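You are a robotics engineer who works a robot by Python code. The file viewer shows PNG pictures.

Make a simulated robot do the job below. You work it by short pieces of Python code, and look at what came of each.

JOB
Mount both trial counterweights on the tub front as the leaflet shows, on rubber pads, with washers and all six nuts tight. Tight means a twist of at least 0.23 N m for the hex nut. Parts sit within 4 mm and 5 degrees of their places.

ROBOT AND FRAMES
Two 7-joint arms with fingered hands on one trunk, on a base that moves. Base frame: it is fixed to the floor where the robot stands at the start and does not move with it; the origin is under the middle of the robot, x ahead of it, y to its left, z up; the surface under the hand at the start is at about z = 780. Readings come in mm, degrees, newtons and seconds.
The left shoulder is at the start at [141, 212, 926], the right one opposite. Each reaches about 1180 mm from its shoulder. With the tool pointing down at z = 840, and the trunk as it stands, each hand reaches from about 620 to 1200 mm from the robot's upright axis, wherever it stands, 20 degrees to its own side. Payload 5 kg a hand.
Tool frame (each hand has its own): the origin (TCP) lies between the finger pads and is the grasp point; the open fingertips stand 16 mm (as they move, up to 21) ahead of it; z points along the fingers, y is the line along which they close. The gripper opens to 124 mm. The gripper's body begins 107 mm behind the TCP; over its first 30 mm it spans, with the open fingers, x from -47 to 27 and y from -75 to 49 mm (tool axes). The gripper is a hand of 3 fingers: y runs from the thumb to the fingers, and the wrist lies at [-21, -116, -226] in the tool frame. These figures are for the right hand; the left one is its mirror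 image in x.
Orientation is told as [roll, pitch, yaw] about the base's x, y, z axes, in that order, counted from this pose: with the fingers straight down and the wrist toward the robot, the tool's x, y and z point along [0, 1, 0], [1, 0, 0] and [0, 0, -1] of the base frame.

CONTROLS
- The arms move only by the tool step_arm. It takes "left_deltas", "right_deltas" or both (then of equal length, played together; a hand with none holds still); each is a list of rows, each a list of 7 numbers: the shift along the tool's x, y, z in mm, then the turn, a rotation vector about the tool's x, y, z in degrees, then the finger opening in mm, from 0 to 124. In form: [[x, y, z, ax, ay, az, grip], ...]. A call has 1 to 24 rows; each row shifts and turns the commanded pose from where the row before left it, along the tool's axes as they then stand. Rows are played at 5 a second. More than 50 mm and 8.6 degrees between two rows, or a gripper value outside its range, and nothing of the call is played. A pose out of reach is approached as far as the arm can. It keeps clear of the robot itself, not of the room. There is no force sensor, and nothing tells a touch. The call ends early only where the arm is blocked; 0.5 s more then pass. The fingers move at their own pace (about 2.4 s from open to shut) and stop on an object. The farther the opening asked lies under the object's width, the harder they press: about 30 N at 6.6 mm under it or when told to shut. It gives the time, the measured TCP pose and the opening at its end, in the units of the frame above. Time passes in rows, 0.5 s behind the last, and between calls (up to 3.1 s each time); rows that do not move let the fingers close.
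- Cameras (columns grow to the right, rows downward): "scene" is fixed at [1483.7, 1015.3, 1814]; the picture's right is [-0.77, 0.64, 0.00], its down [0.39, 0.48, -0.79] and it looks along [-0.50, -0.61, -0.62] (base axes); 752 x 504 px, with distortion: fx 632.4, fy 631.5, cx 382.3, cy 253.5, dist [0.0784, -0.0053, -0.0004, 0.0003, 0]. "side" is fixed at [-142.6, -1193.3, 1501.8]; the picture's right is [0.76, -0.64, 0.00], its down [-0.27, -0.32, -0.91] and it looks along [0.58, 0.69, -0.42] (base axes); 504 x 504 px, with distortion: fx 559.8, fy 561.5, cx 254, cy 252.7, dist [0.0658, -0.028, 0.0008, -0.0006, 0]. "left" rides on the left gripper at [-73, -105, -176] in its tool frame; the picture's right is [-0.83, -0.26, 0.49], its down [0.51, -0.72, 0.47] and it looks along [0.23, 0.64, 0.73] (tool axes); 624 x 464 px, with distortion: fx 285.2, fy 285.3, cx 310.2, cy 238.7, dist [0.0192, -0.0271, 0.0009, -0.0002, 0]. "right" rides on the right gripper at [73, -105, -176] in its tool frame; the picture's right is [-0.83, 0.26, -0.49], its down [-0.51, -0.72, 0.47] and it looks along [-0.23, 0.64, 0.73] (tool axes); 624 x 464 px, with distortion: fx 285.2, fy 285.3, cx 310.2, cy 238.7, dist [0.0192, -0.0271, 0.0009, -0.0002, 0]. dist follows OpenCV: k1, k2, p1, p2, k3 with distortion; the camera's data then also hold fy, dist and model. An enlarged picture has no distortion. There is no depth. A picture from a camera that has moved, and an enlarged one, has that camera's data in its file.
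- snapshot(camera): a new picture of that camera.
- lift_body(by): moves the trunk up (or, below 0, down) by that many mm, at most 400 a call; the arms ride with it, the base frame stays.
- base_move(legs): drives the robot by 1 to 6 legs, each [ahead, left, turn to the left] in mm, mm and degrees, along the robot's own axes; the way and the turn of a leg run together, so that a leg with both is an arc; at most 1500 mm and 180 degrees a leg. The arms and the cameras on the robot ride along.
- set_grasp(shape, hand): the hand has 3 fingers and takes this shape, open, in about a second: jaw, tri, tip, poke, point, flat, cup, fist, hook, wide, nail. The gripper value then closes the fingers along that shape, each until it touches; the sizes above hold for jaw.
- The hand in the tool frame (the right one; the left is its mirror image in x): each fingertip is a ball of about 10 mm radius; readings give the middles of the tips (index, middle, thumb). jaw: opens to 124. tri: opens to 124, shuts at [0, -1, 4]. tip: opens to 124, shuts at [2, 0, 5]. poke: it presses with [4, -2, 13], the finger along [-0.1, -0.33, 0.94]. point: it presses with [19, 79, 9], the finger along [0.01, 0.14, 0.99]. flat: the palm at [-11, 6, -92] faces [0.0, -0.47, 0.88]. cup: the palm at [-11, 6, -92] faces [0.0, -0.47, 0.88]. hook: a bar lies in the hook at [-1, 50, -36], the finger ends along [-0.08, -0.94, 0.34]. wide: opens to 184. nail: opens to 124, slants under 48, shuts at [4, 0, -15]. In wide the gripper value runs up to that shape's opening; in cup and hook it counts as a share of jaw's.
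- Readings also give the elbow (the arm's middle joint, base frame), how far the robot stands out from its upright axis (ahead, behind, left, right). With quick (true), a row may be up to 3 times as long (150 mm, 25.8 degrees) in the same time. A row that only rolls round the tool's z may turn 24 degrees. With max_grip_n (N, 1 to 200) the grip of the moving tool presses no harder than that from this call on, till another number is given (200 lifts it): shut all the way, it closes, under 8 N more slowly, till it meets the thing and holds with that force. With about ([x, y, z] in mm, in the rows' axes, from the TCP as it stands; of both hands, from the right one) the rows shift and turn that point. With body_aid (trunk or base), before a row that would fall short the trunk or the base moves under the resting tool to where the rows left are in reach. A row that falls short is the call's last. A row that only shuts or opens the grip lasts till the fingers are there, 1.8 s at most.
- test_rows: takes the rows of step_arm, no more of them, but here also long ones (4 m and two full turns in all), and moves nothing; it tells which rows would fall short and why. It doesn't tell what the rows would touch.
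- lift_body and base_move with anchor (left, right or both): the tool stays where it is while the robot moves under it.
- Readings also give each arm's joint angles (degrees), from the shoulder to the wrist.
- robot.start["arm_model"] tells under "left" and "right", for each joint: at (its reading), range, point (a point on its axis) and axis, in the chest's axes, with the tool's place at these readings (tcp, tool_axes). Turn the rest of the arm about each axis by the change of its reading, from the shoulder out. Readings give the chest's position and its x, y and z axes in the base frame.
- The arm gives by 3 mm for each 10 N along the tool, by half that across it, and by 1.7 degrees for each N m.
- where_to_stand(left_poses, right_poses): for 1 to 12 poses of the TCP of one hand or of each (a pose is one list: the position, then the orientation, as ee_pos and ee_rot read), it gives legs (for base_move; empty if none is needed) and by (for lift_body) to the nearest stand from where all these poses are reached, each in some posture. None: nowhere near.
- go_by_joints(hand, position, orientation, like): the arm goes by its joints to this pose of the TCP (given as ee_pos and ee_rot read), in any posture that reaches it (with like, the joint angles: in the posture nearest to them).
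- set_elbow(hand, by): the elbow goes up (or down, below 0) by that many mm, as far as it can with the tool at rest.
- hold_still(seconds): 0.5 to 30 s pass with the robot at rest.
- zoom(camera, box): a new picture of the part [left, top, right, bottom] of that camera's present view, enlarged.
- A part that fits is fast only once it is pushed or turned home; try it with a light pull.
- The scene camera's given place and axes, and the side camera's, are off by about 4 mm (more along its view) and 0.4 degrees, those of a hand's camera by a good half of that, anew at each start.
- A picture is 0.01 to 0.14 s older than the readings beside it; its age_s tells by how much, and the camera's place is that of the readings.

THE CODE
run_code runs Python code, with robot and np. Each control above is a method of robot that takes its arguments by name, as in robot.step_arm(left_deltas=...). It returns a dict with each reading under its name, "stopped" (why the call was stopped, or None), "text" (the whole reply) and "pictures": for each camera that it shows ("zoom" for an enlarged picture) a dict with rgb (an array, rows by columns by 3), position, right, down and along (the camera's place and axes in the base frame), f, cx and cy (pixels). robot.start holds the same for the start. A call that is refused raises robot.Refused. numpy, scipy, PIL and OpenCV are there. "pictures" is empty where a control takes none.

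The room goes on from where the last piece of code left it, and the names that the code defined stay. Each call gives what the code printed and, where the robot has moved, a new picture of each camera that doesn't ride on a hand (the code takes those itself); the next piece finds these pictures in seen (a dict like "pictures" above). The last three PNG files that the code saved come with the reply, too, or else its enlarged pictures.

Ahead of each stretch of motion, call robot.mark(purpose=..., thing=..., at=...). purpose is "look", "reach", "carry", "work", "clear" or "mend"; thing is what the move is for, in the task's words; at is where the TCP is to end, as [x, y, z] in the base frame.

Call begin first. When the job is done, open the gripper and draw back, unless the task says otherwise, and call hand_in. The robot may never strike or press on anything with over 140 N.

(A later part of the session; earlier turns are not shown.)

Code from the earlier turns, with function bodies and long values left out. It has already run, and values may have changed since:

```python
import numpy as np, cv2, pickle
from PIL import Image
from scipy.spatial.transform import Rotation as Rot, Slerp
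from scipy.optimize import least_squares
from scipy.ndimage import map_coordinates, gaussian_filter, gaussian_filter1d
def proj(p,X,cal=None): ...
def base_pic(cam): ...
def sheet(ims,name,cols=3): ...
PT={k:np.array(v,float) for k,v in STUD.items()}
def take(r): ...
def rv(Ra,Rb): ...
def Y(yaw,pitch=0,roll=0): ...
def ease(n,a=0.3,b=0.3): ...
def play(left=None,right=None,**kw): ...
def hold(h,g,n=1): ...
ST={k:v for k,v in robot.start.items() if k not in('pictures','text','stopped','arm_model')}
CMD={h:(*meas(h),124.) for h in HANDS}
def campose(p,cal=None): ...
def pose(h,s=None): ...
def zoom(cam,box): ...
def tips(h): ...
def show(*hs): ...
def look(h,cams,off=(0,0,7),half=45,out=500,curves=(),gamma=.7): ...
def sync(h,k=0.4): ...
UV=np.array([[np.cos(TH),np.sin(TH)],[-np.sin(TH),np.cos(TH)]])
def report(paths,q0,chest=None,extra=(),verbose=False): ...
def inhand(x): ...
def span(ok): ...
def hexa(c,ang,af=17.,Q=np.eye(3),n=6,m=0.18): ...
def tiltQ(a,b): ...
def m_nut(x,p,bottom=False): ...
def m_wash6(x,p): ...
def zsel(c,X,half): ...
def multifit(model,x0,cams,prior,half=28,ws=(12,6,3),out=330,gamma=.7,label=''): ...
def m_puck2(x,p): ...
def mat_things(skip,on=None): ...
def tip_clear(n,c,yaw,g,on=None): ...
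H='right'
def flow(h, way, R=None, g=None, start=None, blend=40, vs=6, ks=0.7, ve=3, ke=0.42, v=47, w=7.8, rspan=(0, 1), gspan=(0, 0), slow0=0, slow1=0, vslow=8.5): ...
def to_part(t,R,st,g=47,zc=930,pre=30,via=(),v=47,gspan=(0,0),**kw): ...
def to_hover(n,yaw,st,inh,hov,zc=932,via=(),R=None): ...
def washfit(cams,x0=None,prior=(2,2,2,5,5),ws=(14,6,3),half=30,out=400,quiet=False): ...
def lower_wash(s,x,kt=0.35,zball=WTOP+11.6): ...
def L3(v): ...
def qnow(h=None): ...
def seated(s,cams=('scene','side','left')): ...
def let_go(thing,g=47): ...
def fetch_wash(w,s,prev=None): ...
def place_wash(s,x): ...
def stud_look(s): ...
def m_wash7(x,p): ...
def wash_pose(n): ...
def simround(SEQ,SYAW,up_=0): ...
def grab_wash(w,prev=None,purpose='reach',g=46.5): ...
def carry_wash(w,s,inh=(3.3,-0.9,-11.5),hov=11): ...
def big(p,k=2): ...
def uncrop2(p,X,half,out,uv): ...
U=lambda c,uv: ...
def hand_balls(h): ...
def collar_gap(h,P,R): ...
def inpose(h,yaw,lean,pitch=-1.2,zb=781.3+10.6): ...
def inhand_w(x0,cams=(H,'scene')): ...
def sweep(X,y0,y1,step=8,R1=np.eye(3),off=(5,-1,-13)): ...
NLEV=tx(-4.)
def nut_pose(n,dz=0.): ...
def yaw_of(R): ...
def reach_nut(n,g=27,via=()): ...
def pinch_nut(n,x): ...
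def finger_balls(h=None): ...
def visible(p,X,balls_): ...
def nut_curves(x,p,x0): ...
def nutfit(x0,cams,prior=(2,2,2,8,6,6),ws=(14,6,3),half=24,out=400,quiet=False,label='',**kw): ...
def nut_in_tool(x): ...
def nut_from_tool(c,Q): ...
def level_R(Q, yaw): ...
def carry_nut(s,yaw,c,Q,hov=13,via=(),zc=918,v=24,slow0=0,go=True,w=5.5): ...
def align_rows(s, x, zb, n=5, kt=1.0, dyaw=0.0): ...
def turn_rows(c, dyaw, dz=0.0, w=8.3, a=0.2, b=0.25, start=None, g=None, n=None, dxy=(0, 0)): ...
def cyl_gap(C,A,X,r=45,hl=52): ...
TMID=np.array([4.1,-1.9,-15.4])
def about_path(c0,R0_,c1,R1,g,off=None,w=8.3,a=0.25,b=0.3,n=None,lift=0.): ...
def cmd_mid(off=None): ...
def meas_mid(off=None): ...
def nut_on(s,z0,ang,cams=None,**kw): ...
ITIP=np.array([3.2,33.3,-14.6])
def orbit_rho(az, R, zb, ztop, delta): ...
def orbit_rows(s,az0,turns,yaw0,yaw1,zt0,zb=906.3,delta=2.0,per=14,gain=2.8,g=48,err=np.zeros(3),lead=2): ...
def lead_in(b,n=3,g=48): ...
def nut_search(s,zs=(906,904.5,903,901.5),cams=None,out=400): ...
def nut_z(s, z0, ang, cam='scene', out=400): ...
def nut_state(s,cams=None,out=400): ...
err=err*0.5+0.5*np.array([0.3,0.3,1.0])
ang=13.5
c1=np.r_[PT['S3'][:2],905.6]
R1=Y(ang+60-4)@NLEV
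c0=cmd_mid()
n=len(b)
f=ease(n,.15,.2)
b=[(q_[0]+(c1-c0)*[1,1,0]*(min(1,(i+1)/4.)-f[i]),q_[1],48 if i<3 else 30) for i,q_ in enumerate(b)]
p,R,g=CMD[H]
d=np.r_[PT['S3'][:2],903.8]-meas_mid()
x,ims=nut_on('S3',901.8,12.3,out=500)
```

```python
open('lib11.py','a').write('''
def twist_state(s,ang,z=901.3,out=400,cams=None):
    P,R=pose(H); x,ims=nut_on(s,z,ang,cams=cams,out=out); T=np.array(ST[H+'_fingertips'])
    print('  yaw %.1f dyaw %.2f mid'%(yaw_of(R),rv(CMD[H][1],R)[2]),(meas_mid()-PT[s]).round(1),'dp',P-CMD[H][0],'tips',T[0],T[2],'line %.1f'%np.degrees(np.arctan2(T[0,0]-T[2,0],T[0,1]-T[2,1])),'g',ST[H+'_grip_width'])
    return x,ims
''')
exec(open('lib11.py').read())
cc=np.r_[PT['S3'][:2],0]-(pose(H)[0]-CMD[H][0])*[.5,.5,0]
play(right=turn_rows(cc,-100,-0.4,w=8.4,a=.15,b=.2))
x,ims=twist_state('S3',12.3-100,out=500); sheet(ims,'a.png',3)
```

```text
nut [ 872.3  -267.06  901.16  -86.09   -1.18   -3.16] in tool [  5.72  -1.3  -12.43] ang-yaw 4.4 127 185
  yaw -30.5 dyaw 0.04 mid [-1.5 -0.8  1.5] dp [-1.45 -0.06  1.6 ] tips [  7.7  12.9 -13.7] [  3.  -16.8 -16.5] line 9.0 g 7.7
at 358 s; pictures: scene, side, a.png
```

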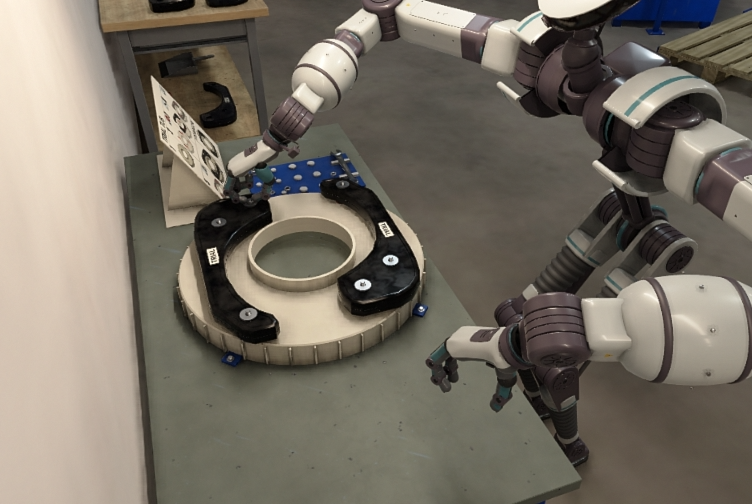

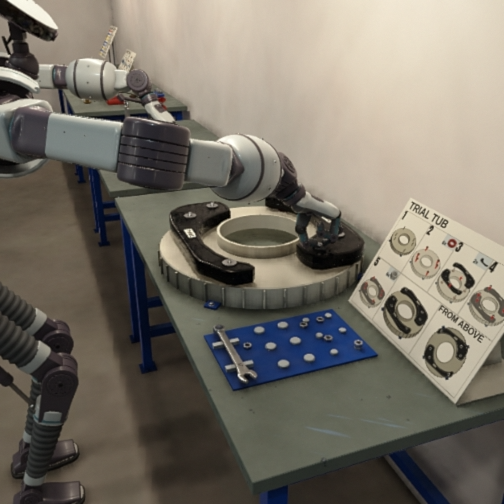

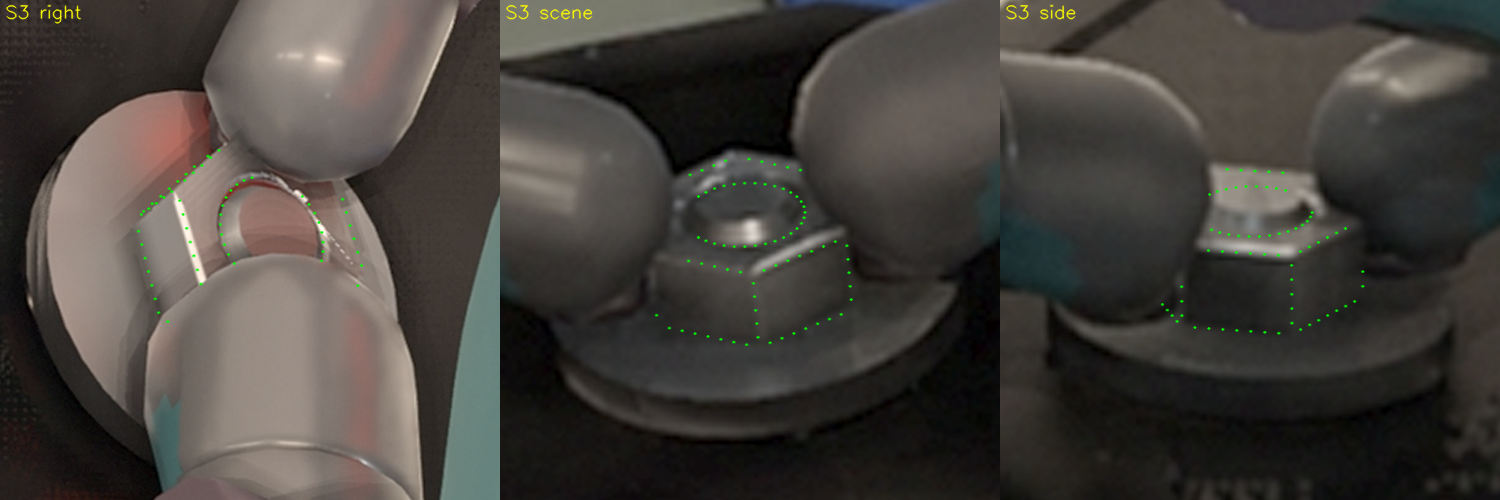

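```python
ims=[]; a_=x[3]
for k in range(2):
    play(right=turn_rows(cc,-25,-0.1,w=8.4,a=.15,b=.2))
    x,im=twist_state('S3',a_-22,out=400); ims+=im; a_=x[3]
    if (x[3]-yaw_of(pose(H)[1])+30)%60-30>9: break
sheet(ims,'a.png',3)
```

```text
nut [ 872.87 -266.08  902.44 -108.03   -0.86   -0.69] in tool [  6.81  -2.8  -14.42] ang-yaw 7.4 147 216
  yaw -55.4 dyaw 0.10 mid [-1.2 -1.   0.9] dp [-0.7  -0.35  1.07] tips [  7.7  12.9 -13.7] [  3.4 -18.8 -17.2] line 7.7 g 7.7
nut [ 872.61 -267.75  901.11 -134.65    1.86   -0.21] in tool [  5.62  -1.01 -12.44] ang-yaw 5.6 119 181
  yaw -80.2 dyaw 0.30 mid [-1.4  0.4  1.5] dp [-0.51  0.71  1.71] tips [  7.7  12.9 -13.7] [  3.4 -18.8 -17.2] line 7.7 g 7.7
at 360 s; pictures: scene, side, a.png
```

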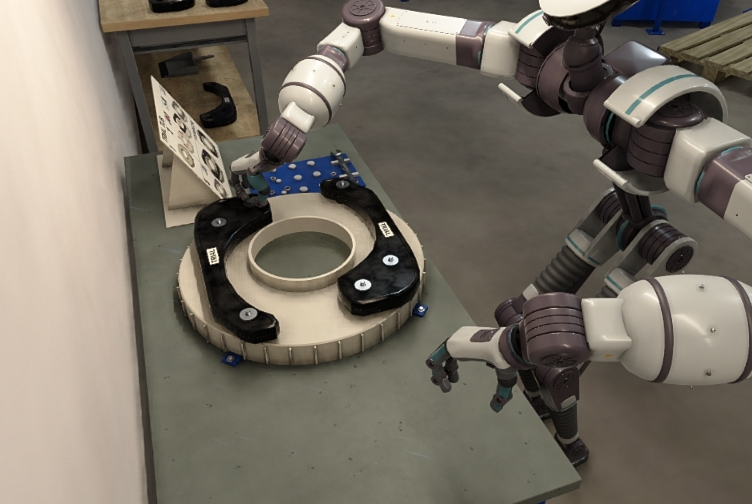

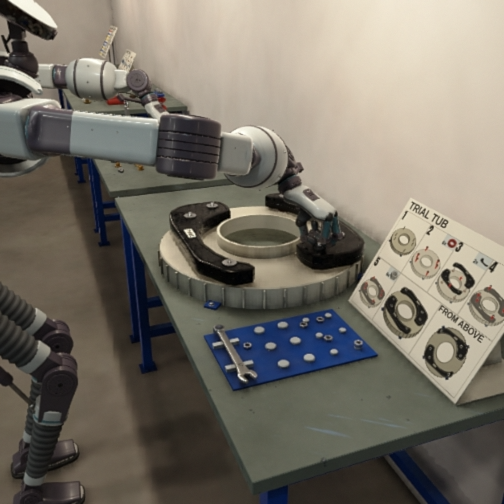

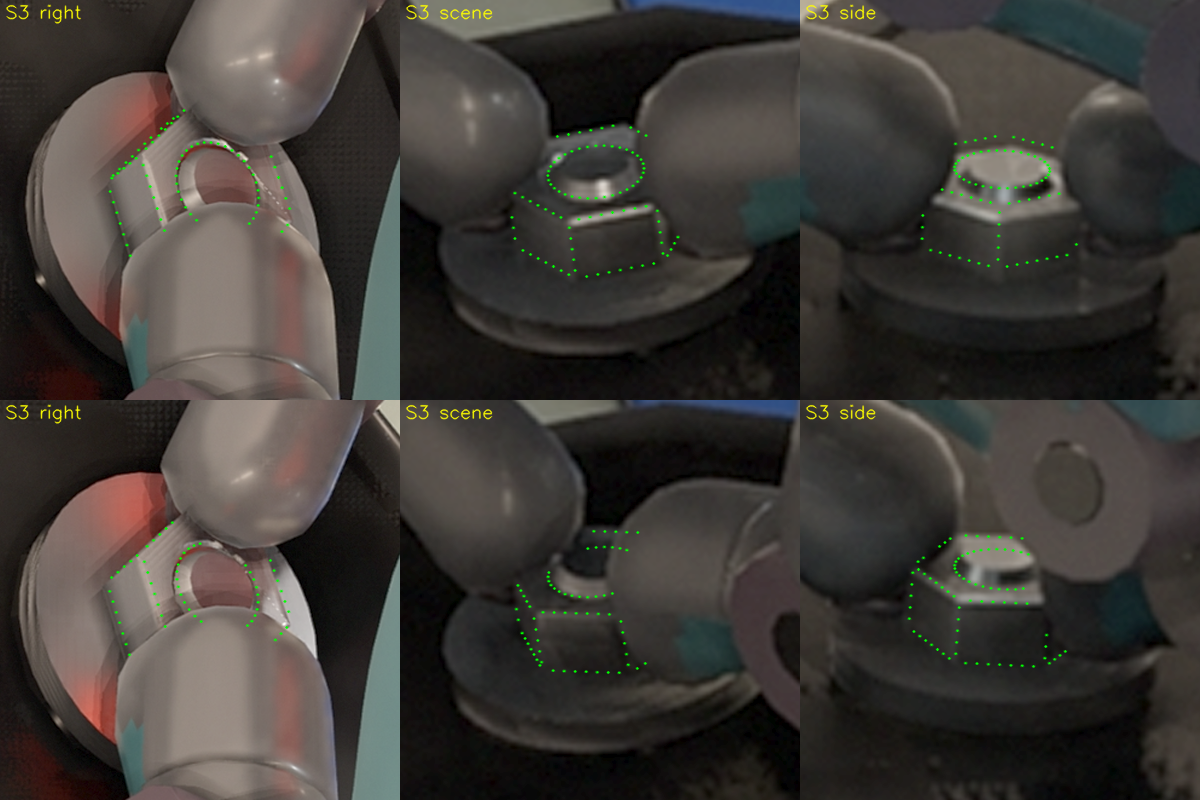

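```python
b=turn_rows(cc,-30,-0.1,w=8.4,a=.15,b=.2); print(report({H:b},{H:qnow()}))
play(right=b); show(H)
x,ims=twist_state('S3',a_-27,out=600); sheet(ims,'a.png',3)
```

```text
| right margin 10 (j6) room 140 dq 5.5 err 0.0 end [118, 44, -106, 89, 62, -105, 137]
right p [ 866.  -267.4  888.7] rpy [   0.2   -3.8 -110.3] dp [-0.43  1.14  1.72] dr [ 0.1  -0.22  0.24] g 7.5 tips [[7.7, 12.9, -13.7], [-12.2, -3.9, -71.3], [3.2, -18.5, -16.1]] q [118, 45, -106, 90, 63, -104, 137] elb [494.0, -294.0, 1224.0]
stop 139 t 361.5 chest [298.8, 326.3, 1240.9] base [247.1, 342.0, -18.9]
nut [ 873.08 -266.5   902.16 -164.19    1.58   -1.3 ] in tool [  6.39  -2.42 -13.67] ang-yaw 6.1 64 91
  yaw -110.3 dyaw 0.24 mid [-1.5  1.2  1.4] dp [-0.43  1.14  1.72] tips [  7.7  12.9 -13.7] [  3.2 -18.5 -16.1] line 8.2 g 7.5
at 362 s; pictures: scene, side, a.png
```

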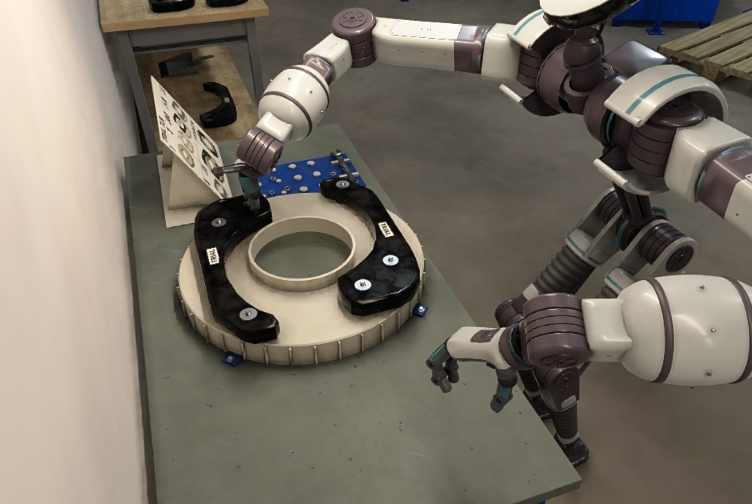

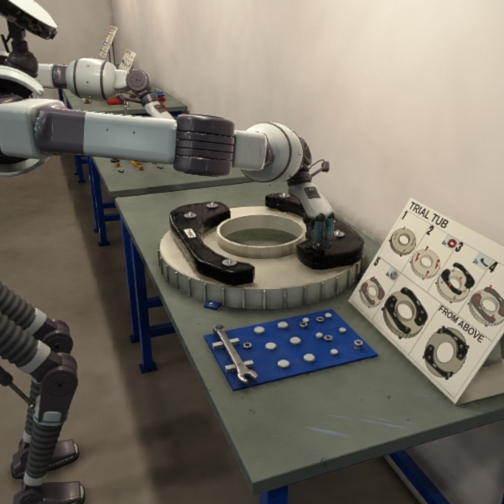

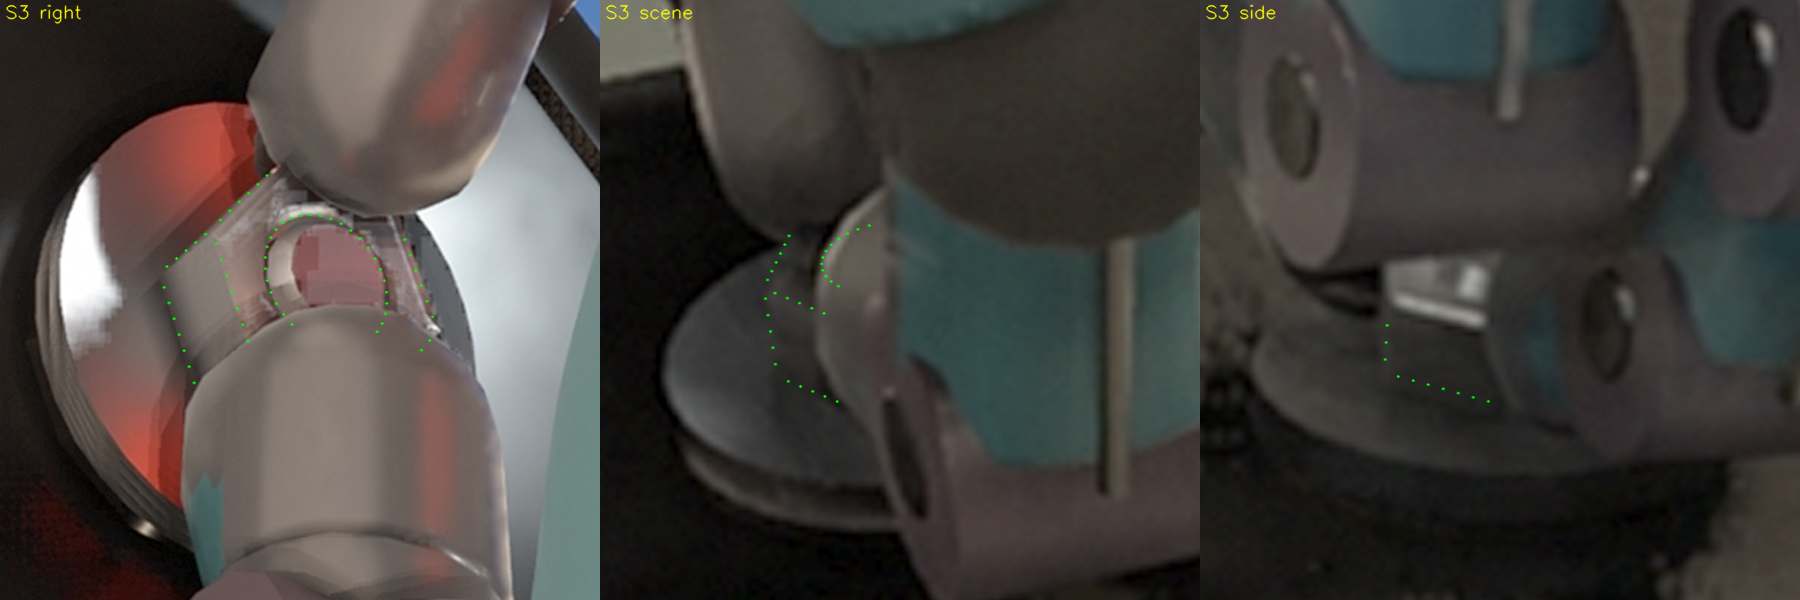

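```python
open('lib11.py','a').write('''
def wind_back(s,yaw,g=26,zb=904.6,pre=1,lift=1.):
    p,R,_=CMD[H]; P,Rm=pose(H); c1=np.r_[PT[s][:2],zb]-EOFF; st=(p+[0,0,1.0],R,g)
    return [st]*pre+about_path(st[0]+R@TMID,R,c1,Y(yaw)@NLEV,g,w=8.5,a=0.12,b=0.15,lift=lift)
EOFF=np.zeros(3)
''')
exec(open('lib11.py').read()); TMID=np.array([5.0,-1.9,-15.4]); EOFF=np.array([-0.7,0.3,0.8])
play(right=hold(H,26,1)); show(H); x,ims=twist_state('S3',-164,out=400)
b=wind_back('S3',11.5,pre=0); play(right=b); show(H)
x,res,im=nut_state('S3',out=400); sheet(ims+im,'a.png',3)
```

```text
right p [ 866.5 -268.8  886.9] rpy [  -0.    -3.8 -110.3] dp [ 0.09 -0.2  -0.04] dr [ 0.22 -0.04  0.21] g 32.4 tips [[5.7, 22.5, -15.3], [-12.6, -4.9, -58.2], [3.0, -29.6, -15.8]] q [118, 44, -106, 90, 63, -104, 137] elb [493.0, -294.0, 1222.0]
stop 140 t 363.0 chest [299.9, 324.8, 1241.2] base [247.1, 342.0, -18.9]
nut [ 872.38 -267.24  900.93 -162.97    0.09    0.3 ] in tool [  4.99  -2.54 -14.24] ang-yaw 7.3 143 171
  yaw -110.3 dyaw 0.21 mid [-0.1 -0.5 -0.4] dp [ 0.09 -0.2  -0.04] tips [  5.7  22.5 -15.3] [  3.  -29.6 -15.8] line 3.0 g 32.4
right p [ 876.1 -271.4  890. ] rpy [-0.2 -4.5 11.5] dp [-0.8   0.46  1.41] dr [-0.09 -0.52  0.03] g 26.8 tips [[5.7, 22.5, -15.3], [-13.1, -4.1, -57.0], [3.5, -23.2, -17.9]] q [128, 65, -118, 95, 95, -29, -3] elb [328.0, -356.0, 1250.0]
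stop 141 t 366.7 chest [301.3, 325.0, 1236.9] base [247.1, 342.0, -18.9]
nut [ 872.85 -266.58  901.37   16.61   -0.86    1.82] in tool [  5.36  -1.33 -11.55] ang-yaw 5.1 172 260
   S3 right z 901.53 ang 17.6 lat -0.85 q 0.86
   S3 scene z 901.11 ang 14.4 lat -0.04 q 0.71
   S3 side z 901.12 ang 14.0 lat 0.52 q 0.74
at 367 s; pictures: scene, side, a.png
```

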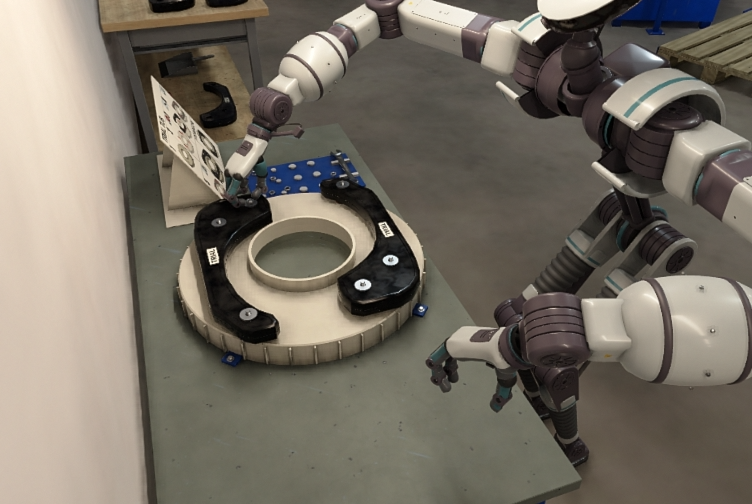

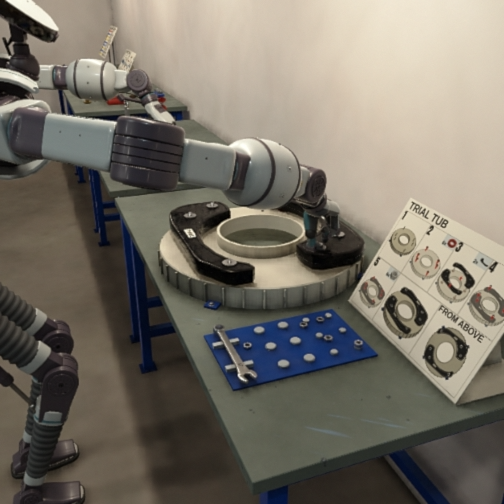

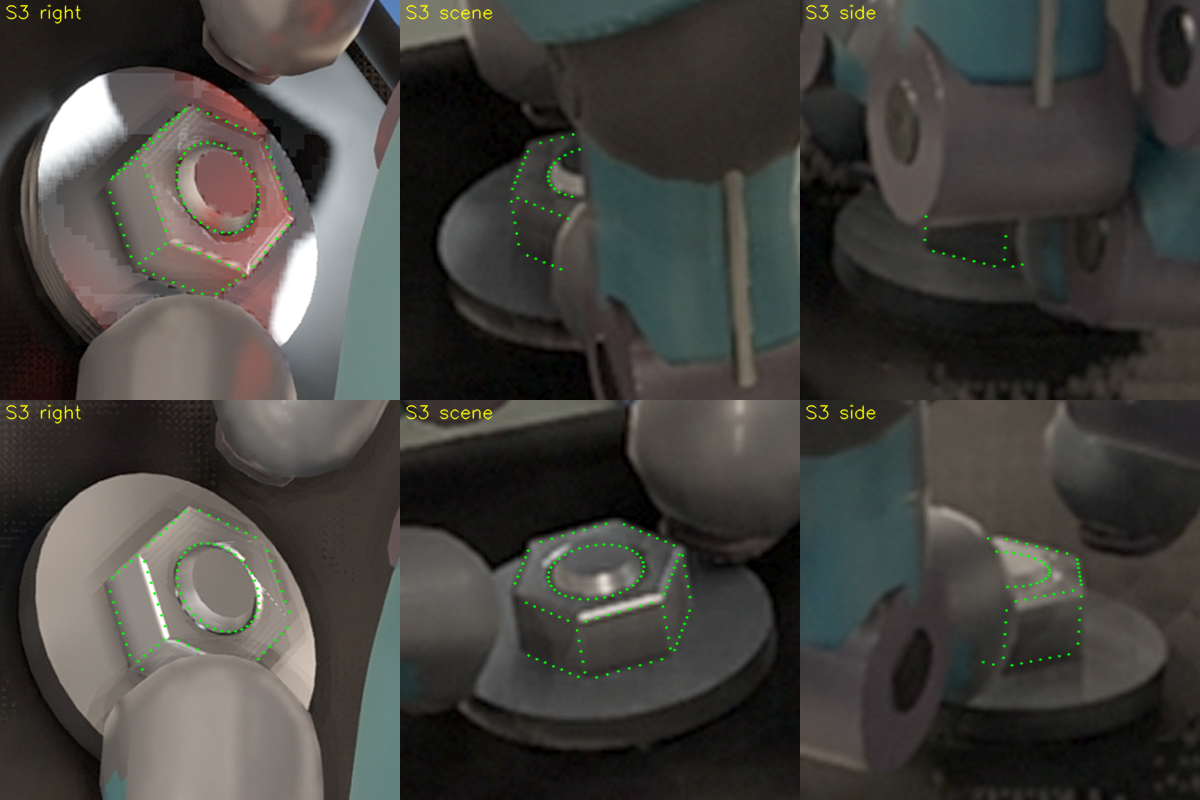

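```python
p,R,g=CMD[H]; d=np.r_[PT['S3'][:2],903.3]-meas_mid(); d[:2]*=0.8
play(right=[(p+d,R,26)]+[(p+d,R,0)]*3,max_grip_n=200); x,ims=twist_state('S3',16,z=901.1); a_=x[3]
cc=cmd_mid()
for k in range(3):
    play(right=turn_rows(cc,-30,-0.1,w=8.4,a=.15,b=.2))
    x,im=twist_state('S3',a_-26,z=900.9,out=400); ims+=im; a_=x[3]
    if (x[3]-yaw_of(pose(H)[1])+15)%60-15>11: break
sheet(ims,'a.png',3)
```

```text
nut [ 873.34 -266.66  901.22   14.91   -0.21    2.54] in tool [  3.32  -1.29 -11.87] ang-yaw 3.3 95 151
  yaw 11.6 dyaw 0.14 mid [-0.1  2.1  2.2] dp [-0.97  2.59  2.77] tips [  5.9  13.  -13.9] [  0.4 -18.4 -16. ] line 9.9 g 8.4
nut [ 873.35 -268.13  900.65  -15.83   -0.04    0.14] in tool [  5.26  -1.02 -11.64] ang-yaw 2.2 122 181
  yaw -18.0 dyaw 0.49 mid [-0.1 -0.8  1.8] dp [-0.92 -0.23  2.48] tips [  5.9  13.  -13.9] [  1.3 -17.3 -15.7] line 8.6 g 9.1
nut [ 872.3  -267.45  901.05  -20.94    0.1    -3.76] in tool [  6.53  -2.3  -11.3 ] ang-yaw 27.1 183 253
  yaw -48.0 dyaw 0.45 mid [-1.1 -1.3  2.6] dp [-1.81 -0.82  3.4 ] tips [  6.1  12.5 -15.6] [  1.2 -18.4 -16.1] line 9.0 g 8.7
at 371 s; pictures: scene, side, a.png
```

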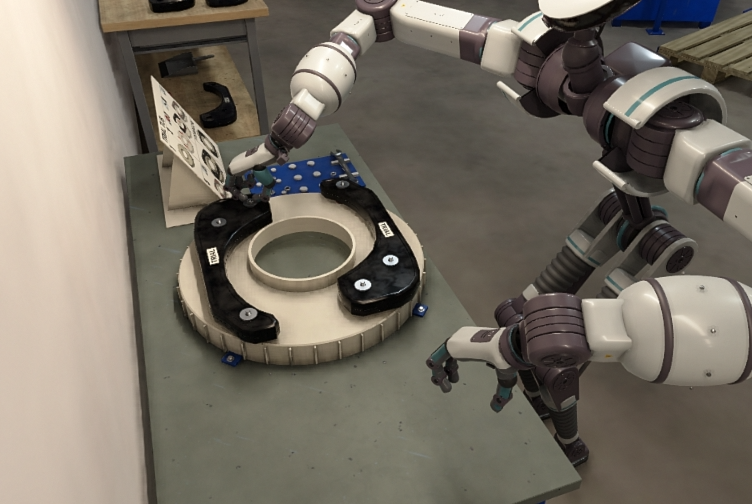

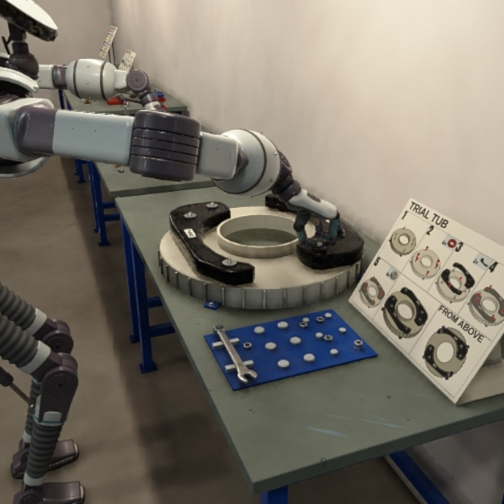

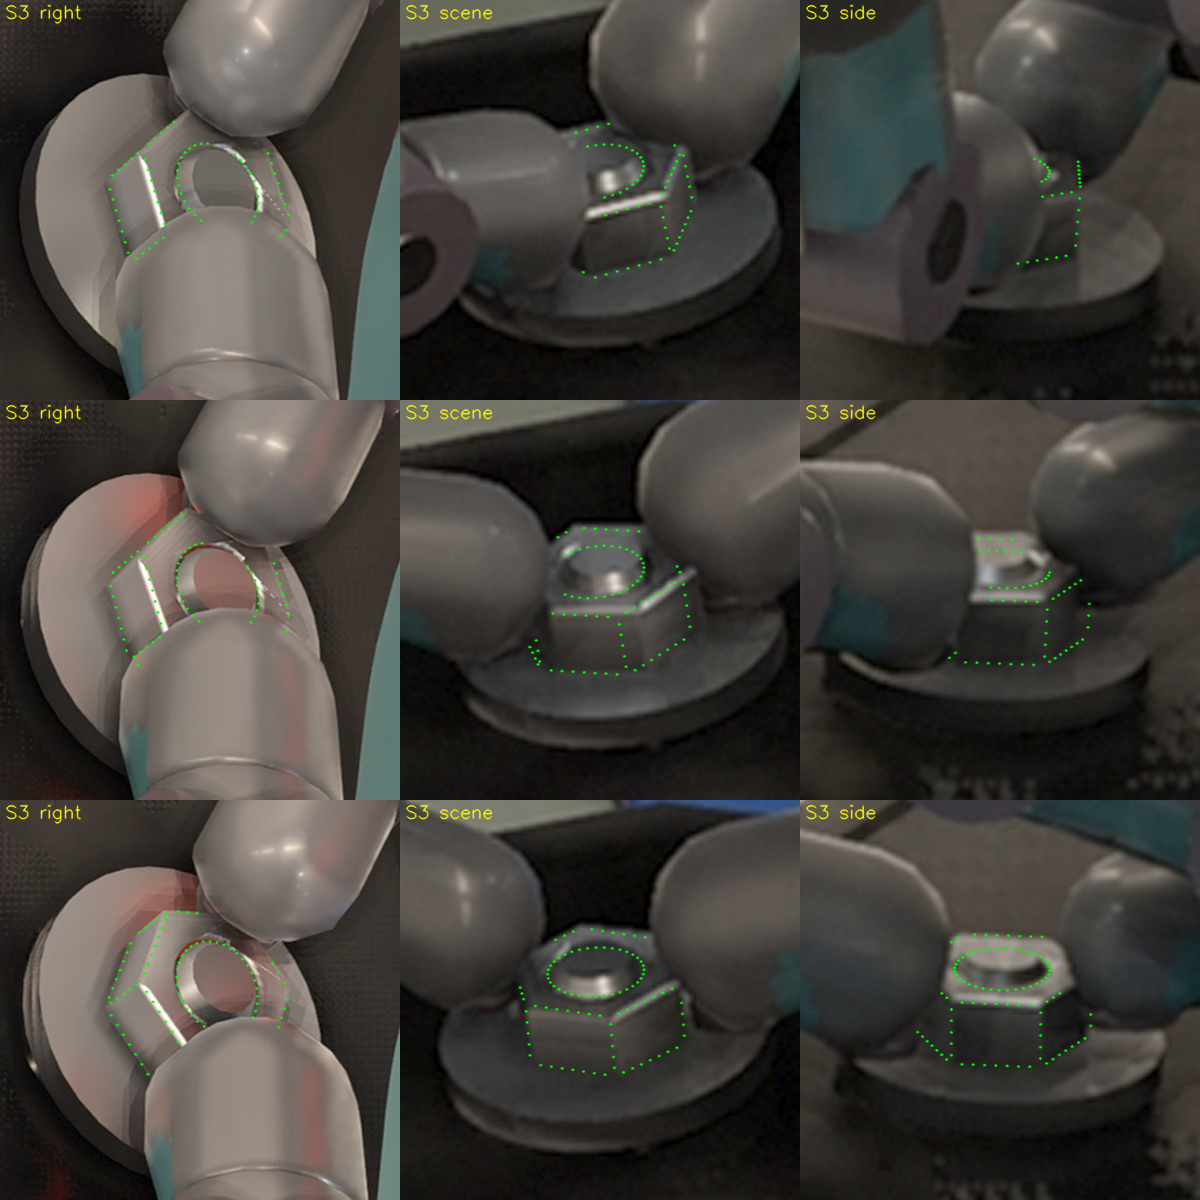

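```python
open('lib12.py','w').write('''
def hand_pics():
    P,R=pose(H); X=P+R@np.array([-5,-45,-150.]); d={'P':P,'R':R,'cmd':CMD[H]}
    for c in ('scene','side'): d[c]=zsel(c,X,120)
    d['hand']=[zoom(H,b) for b in ([0,0,312,232],[0,232,312,464],[312,0,624,232])]
    return d
''')
exec(open('lib12.py').read())
HA=hand_pics()
sheet([np.asarray(p['rgb']).astype(np.uint8) for p in HA['hand']]+[np.asarray(base_pic(H)['rgb']).astype(np.uint8)],'a.png',2)
sheet([np.asarray(HA['scene']['rgb']).astype(np.uint8)[:,124:628],np.asarray(HA['side']['rgb']).astype(np.uint8)],'b.png',2)
print(ST["right_ee_rot"],ST['right_joint angles'])
```

```text
Traceback (most recent call last):
  File "code155", line 11, in <module>
    sheet([np.asarray(p['rgb']).astype(np.uint8) for p in HA['hand']]+[np.asarray(base_pic(H)['rgb']).astype(np.uint8)],'a.png',2)
    ~~~~~^^^^^^^^^^^^^^^^^^^^^^^^^^^^^^^^^^^^^^^^^^^^^^^^^^^^^^^^^^^^^^^^^^^^^^^^^^^^^^^^^^^^^^^^^^^^^^^^^^^^^^^^^^^^^^^^^^^^^^^^^
ValueError: could not broadcast input array from shape (464,624,3) into shape (458,624,3)
at 371 s; pictures: 1554_zoom.png, 1555_zoom.png, 1556_zoom.png
```

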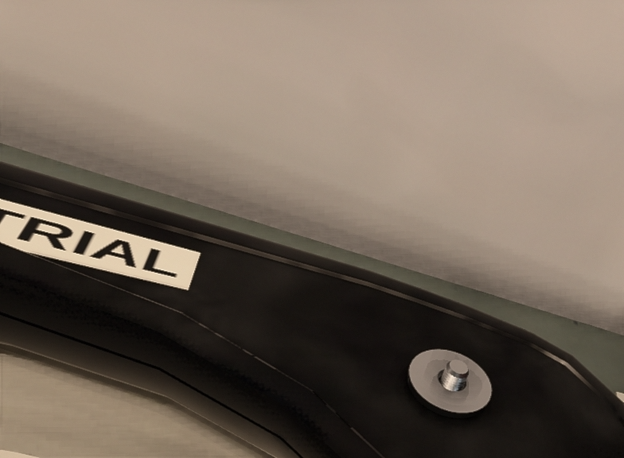

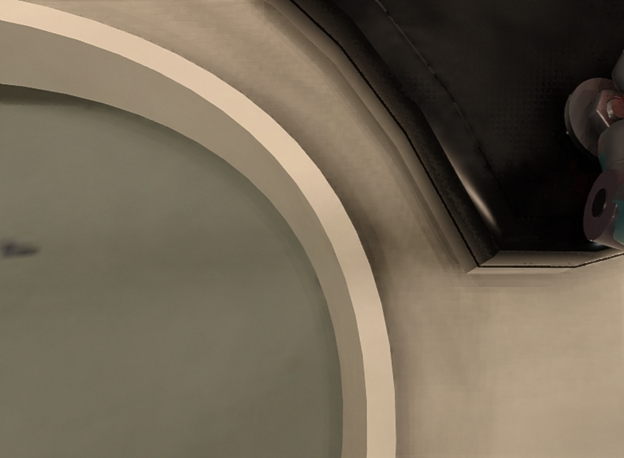

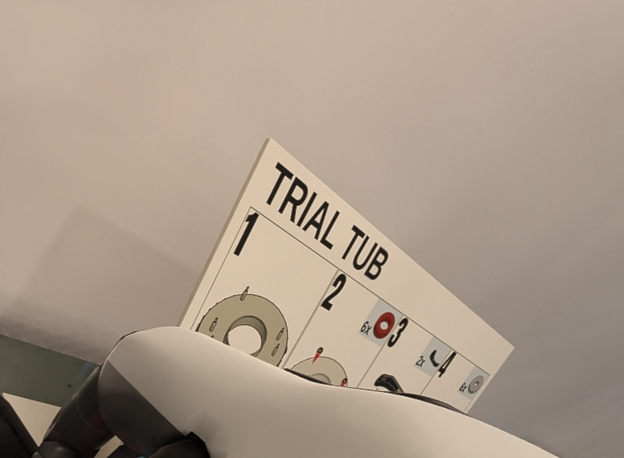

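```python
open('lib12.py','w').write('''
HMASK=np.zeros((464,624),np.uint8); cv2.fillPoly(HMASK,[np.array([(377,158),(415,154),(492,182),(624,227),(624,464),(540,464),(470,392),(438,345),(385,392),(340,400),(280,360),(285,285),(320,215)],np.int32)],1); HMASK=cv2.dilate(HMASK,np.ones((31,31),np.uint8))
def hand_pics():
    P,R=pose(H); return {'P':P,'R':R,'cmd':CMD[H],'base':base_pic(H),'hand':[zoom(H,b) for b in ([0,0,312,232],[0,232,312,464],[312,0,624,232])]}
def scene_depth(o,v,dark):
    best=np.full(len(v),4000.); C=np.array([860.5,-46.])
    def plane(z,cond):
        t=(z-o[2])/np.where(abs(v[:,2])<1e-6,1e-6,v[:,2]); X=o+t[:,None]*v; ok=(t>0)&(t<best)&cond(X,np.linalg.norm(X[:,:2]-C,axis=1)); best[ok]=t[ok]
    plane(0,lambda X,r:r>0); plane(781.3,lambda X,r:(X[:,:2]@UV[0]>507)); plane(842,lambda X,r:(r<297)&(r>121)); plane(877,lambda X,r:(r<133)&(r>117))
    def onw(X,r):
        az=np.degrees(np.arctan2(X[:,1]-C[1],X[:,0]-C[0])); return (r>150)&(r<305)&dark
    plane(885,onw)
    t=(1230-o[:2]@UV[0])/np.where(abs(v[:,:2]@UV[0])<1e-6,1e-6,v[:,:2]@UV[0]); ok=(t>0)&(t<best); best[ok]=t[ok]
    A=np.array([858,-392,783.]); e1=np.array([-141,-392,0.]); e2=np.array([140,-53,265.]); n=np.cross(e1,e2); t=((A-o)@n)/(v@n); X=o+t[:,None]*v-A
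    a=X@e1/(e1@e1); b=X@e2/(e2@e2); ok=(t>0)&(t<best)&(a>-.03)&(a<1.03)&(b>0)&(b<1.03); best[ok]=t[ok]
    return best
def hand_shift(A,B):
    # rigid motion of the hand from A to B, from the hand camera's pictures: turn (world axes, degrees) and shift of the pinch's middle
    o,Rc=campose(A['base']); D=[]
    for pa,pb in zip(A['hand'],B['hand']):
        ra=np.asarray(pa['rgb']).astype(float).mean(-1); ga=np.log(ra+12); gb=np.log(np.asarray(pb['rgb']).astype(float).mean(-1)+12); gy,gx=np.gradient(gaussian_filter(ga,1.5)); m=np.hypot(gx,gy)
        m[:14]=0;m[-14:]=0;m[:,:14]=0;m[:,-14:]=0; ys,xs=np.nonzero(m>0.012); k=np.random.RandomState(0).permutation(len(ys))[:5000]; ys,xs=ys[k],xs[k]
        vc=np.c_[(xs-pa['cx'])/pa['f'],(ys-pa['cy'])/pa.get('fy',pa['f']),np.ones(len(xs))]; vc/=np.linalg.norm(vc,axis=1,keepdims=True); _,Ra=campose(pa); v=vc@Ra.T
        uv=proj(A['base'],o+300*v); ok=HMASK[np.clip(uv[:,1].astype(int),0,463),np.clip(uv[:,0].astype(int),0,623)]==0
        from scipy.ndimage import minimum_filter
        d=scene_depth(o,v,minimum_filter(ra,25)[ys,xs]<60); D.append((ga,gb,xs[ok],ys[ok],(o+d[:,None]*v)[ok],Ra,pb))
    M=A['P']+A['R']@TMID; x=np.zeros(6)
    for sg in (8,4,2,1.3):
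        I=[(gaussian_filter(d[0],sg)-gaussian_filter(d[0],4*sg+6),gaussian_filter(d[1],sg)-gaussian_filter(d[1],4*sg+6)) for d in D]
        def res(y):
            Q=Rot.from_rotvec(np.radians(y[:3])).as_matrix(); r=[]
            for (ia,ib),(_,_,xs,ys,X,Ra,pb) in zip(I,D):
                Yc=(X-(M+y[3:]+Q@(o-M)))@(Q@Ra); r.append(map_coordinates(ib,[pb.get('fy',pb['f'])*Yc[:,1]/Yc[:,2]+pb['cy'],pb['f']*Yc[:,0]/Yc[:,2]+pb['cx']],order=1,mode='nearest')-ia[ys,xs])
            return np.concatenate(r)
        s=least_squares(res,x,loss='cauchy',f_scale=0.02,x_scale=[.2,.2,.2,1,1,1],diff_step=None,max_nfev=25); x=s.x
    return x,float(np.median(abs(s.fun))),len(s.fun)
''')
exec(open('lib12.py').read())
HA=hand_pics()
play(right=hold(H,26,1)); show(H); HB=hand_pics()
print(hand_shift(HA,HB)); print(hand_shift(HB,HA)); print('readings',rv(HA['R'],HB['R']),HB['P']-HA['P'])
x,res,ims=nut_state('S3',out=500); sheet(ims,'a.png',3)
```

```text
right p [ 870.9 -274.   887.4] rpy [  0.2  -4.1 -48.2] dp [-0.47 -0.78  0.88] dr [ 0.09 -0.24  0.27] g 31.2 tips [[5.0, 23.2, -15.2], [-12.5, -4.0, -58.3], [3.8, -28.0, -16.6]] q [126, 59, -116, 105, 45, -65, 92] elb [378.0, -346.0, 1251.0]
stop 145 t 372.5 chest [300.7, 323.7, 1239.6] base [247.1, 342.0, -18.9]
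(array([-0.07,  0.24, -0.21,  0.95, -0.27, -2.87]), 0.008503217037897332, 11551)
(array([ 0.08, -0.23,  0.21, -0.95,  0.27,  2.88]), 0.008908563666464642, 11529)
readings [-0.07  0.26 -0.18] [ 1.34  0.04 -2.51]
nut [ 872.77 -267.22  901.25   40.06    0.21   -3.87] in tool [  5.96  -2.87 -14.08] ang-yaw 28.3 215 351
   S3 right z 901.74 ang 39.4 lat -0.96 q 0.85
   S3 scene z 901.30 ang 34.8 lat 0.42 q 0.71
   S3 side z 901.06 ang 38.5 lat 0.00 q 0.84
at 372 s; pictures: scene, side, a.png
```

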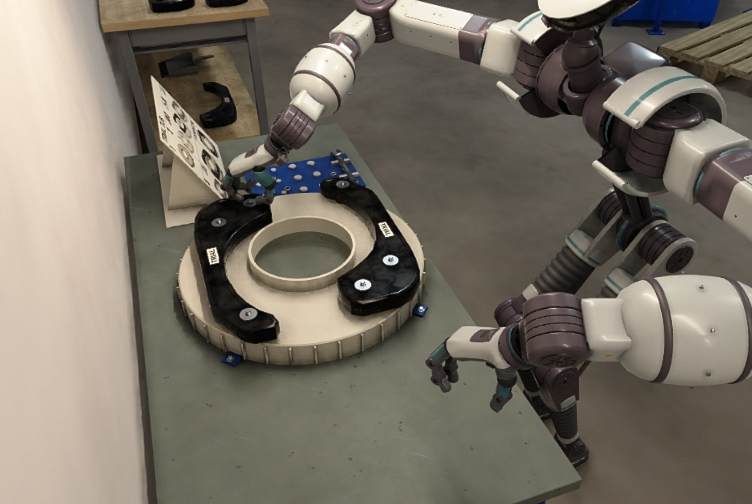

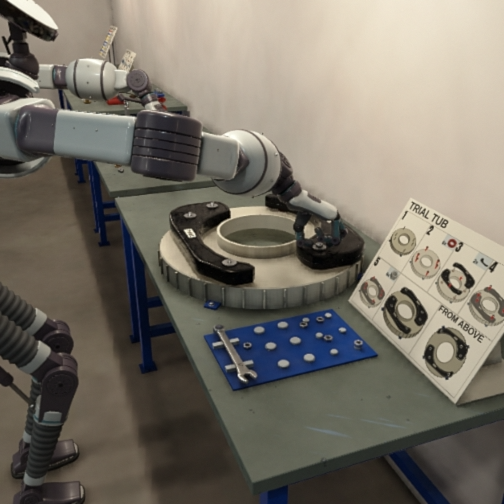

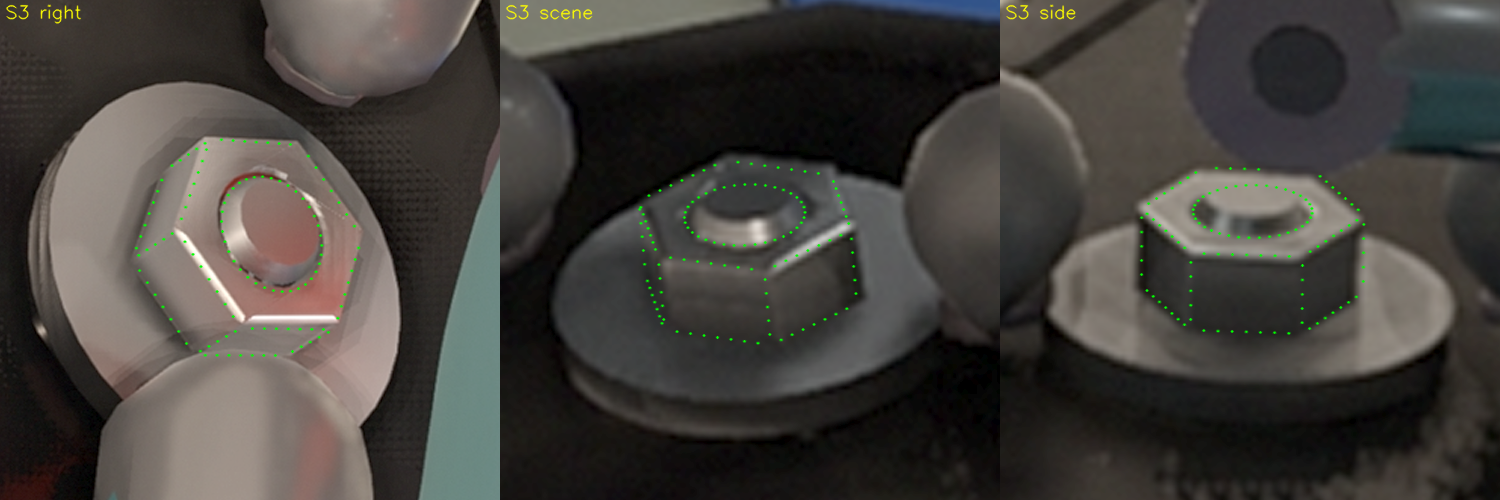

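```python
z1=zoom('side',[345,255,429,339]); z2=zoom('side',[195,315,279,399]); z3=zsel('scene',[490,-380,800],90)
sheet([big(z1,1.5),big(z2,1.5)],'a.png',2); Image.fromarray(big(z3,1.5)).save('b.png')
```

```text
at 372 s; pictures: a.png, b.png
```

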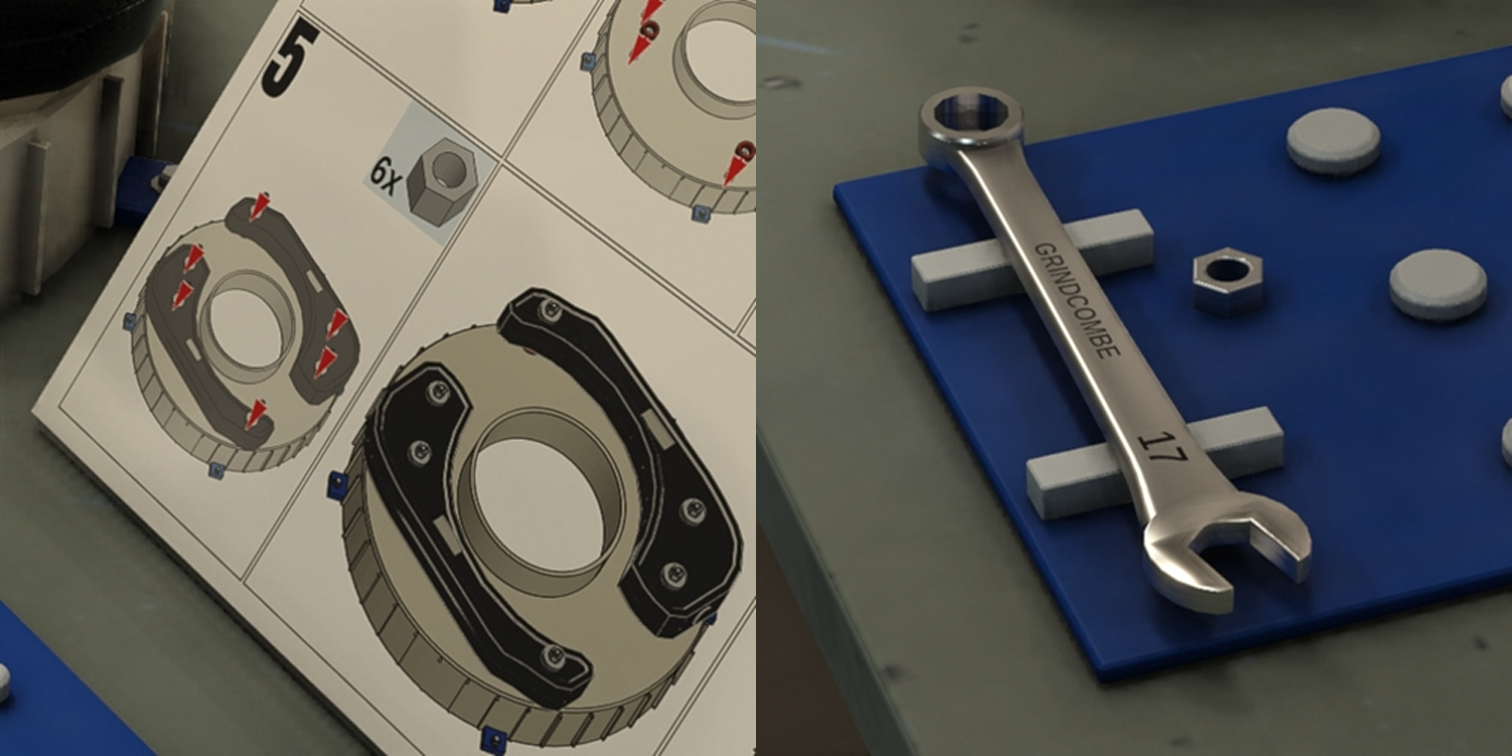

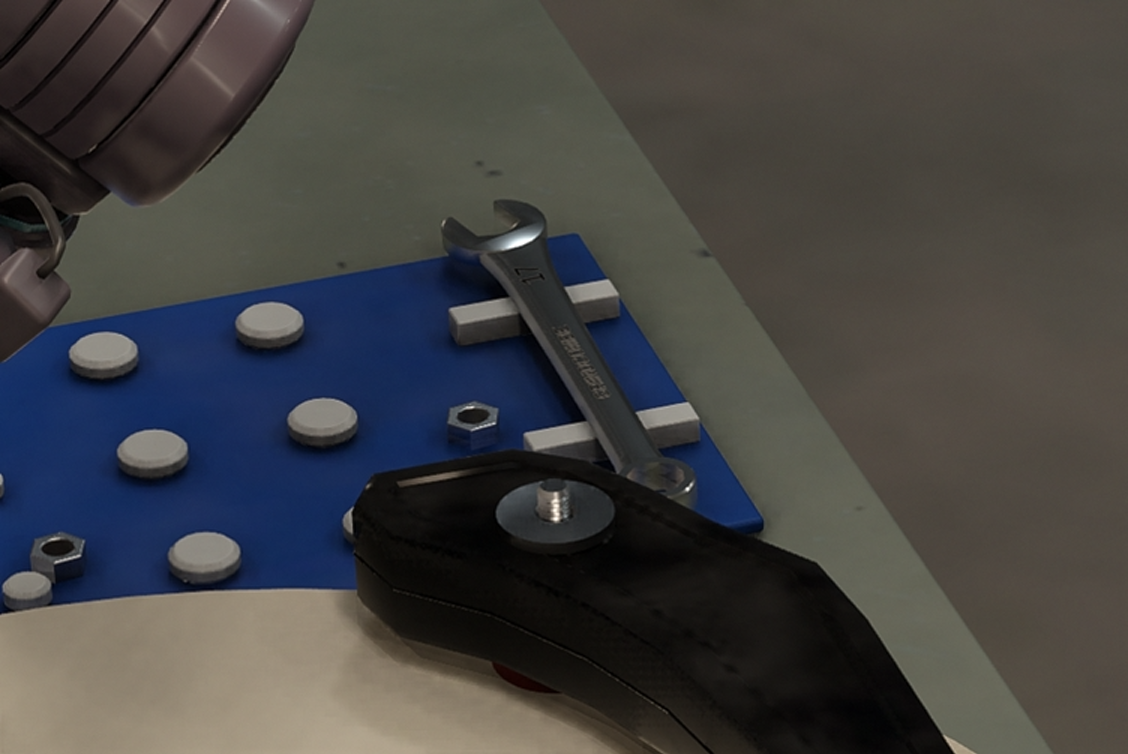

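```python
robot.mark(purpose='reach',thing='hex nut',at=L3(PT['S3']+[0,0,6]))
sync(H,0.7); R1=Y(-23); t=np.r_[PT['S3'][:2],924]-R1@np.array([2.,0,0])
play(right=flow(H,[t],R1,26,vs=7,ve=5,rspan=(0.15,1)))
r=take(robot.set_grasp(shape='tip',hand='right')); CMD[H]=(CMD[H][0],CMD[H][1],124.); print(r['text'][:400]); show(H)
play(right=hold(H,28,1)); show(H)
sheet(look(H,[H,'scene','side'],off=(2,0,5),half=45,out=500),'a.png')
```

```text
t: 374.8
left_ee_pos: [927.1, 580.5, 974.8]
left_ee_rot: [0.0, 0.1, -75.2]
left_grip_width: 65.7
left_shape: jaw
left_fingertips: [[-8.7, 42.2, 4.9], [15.5, 41.5, 4.9], [-0.1, -43.8, 2.9]]
left_joint angles: [113.9, 90.8, -90.5, 113.7, 111.8, -56.3, -41.3]
left_elbow: [567.0, 965.1, 1228.5]
right_ee_pos: [870.8, -270.1, 923.2]
right_ee_rot: [0.2, -0.1, -23.0]
right_grip_width: 110.2
right_shape: t
right p [ 870.7 -269.8  923. ] rpy [  0.2  -0.1 -23. ] dp [-0.84 -0.65 -1.03] dr [ 0.13 -0.13  0.01] g 110.2 tips [[-0.3, 69.0, 4.2], [-12.9, -4.4, -57.3], [0.9, -69.8, 2.3]] q [129, 64, -116, 103, 60, -50, 58] elb [341.0, -353.0, 1270.0]
stop 147 t 374.8 chest [299.2, 326.3, 1242.0] base [247.1, 342.0, -18.9]
right p [ 870.6 -269.8  923. ] rpy [  0.2  -0.1 -23. ] dp [-0.89 -0.65 -0.99] dr [ 0.13 -0.14  0.01] g 26.5 tips [[2.5, 22.4, 4.3], [-13.3, -4.1, -57.1], [-0.2, -24.9, 3.9]] q [129, 64, -116, 103, 60, -50, 58] elb [341.0, -353.0, 1270.0]
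stop 148 t 377.4 chest [299.1, 326.3, 1242.0] base [247.1, 342.0, -18.9]
at 377 s; pictures: scene, side, a.png
```

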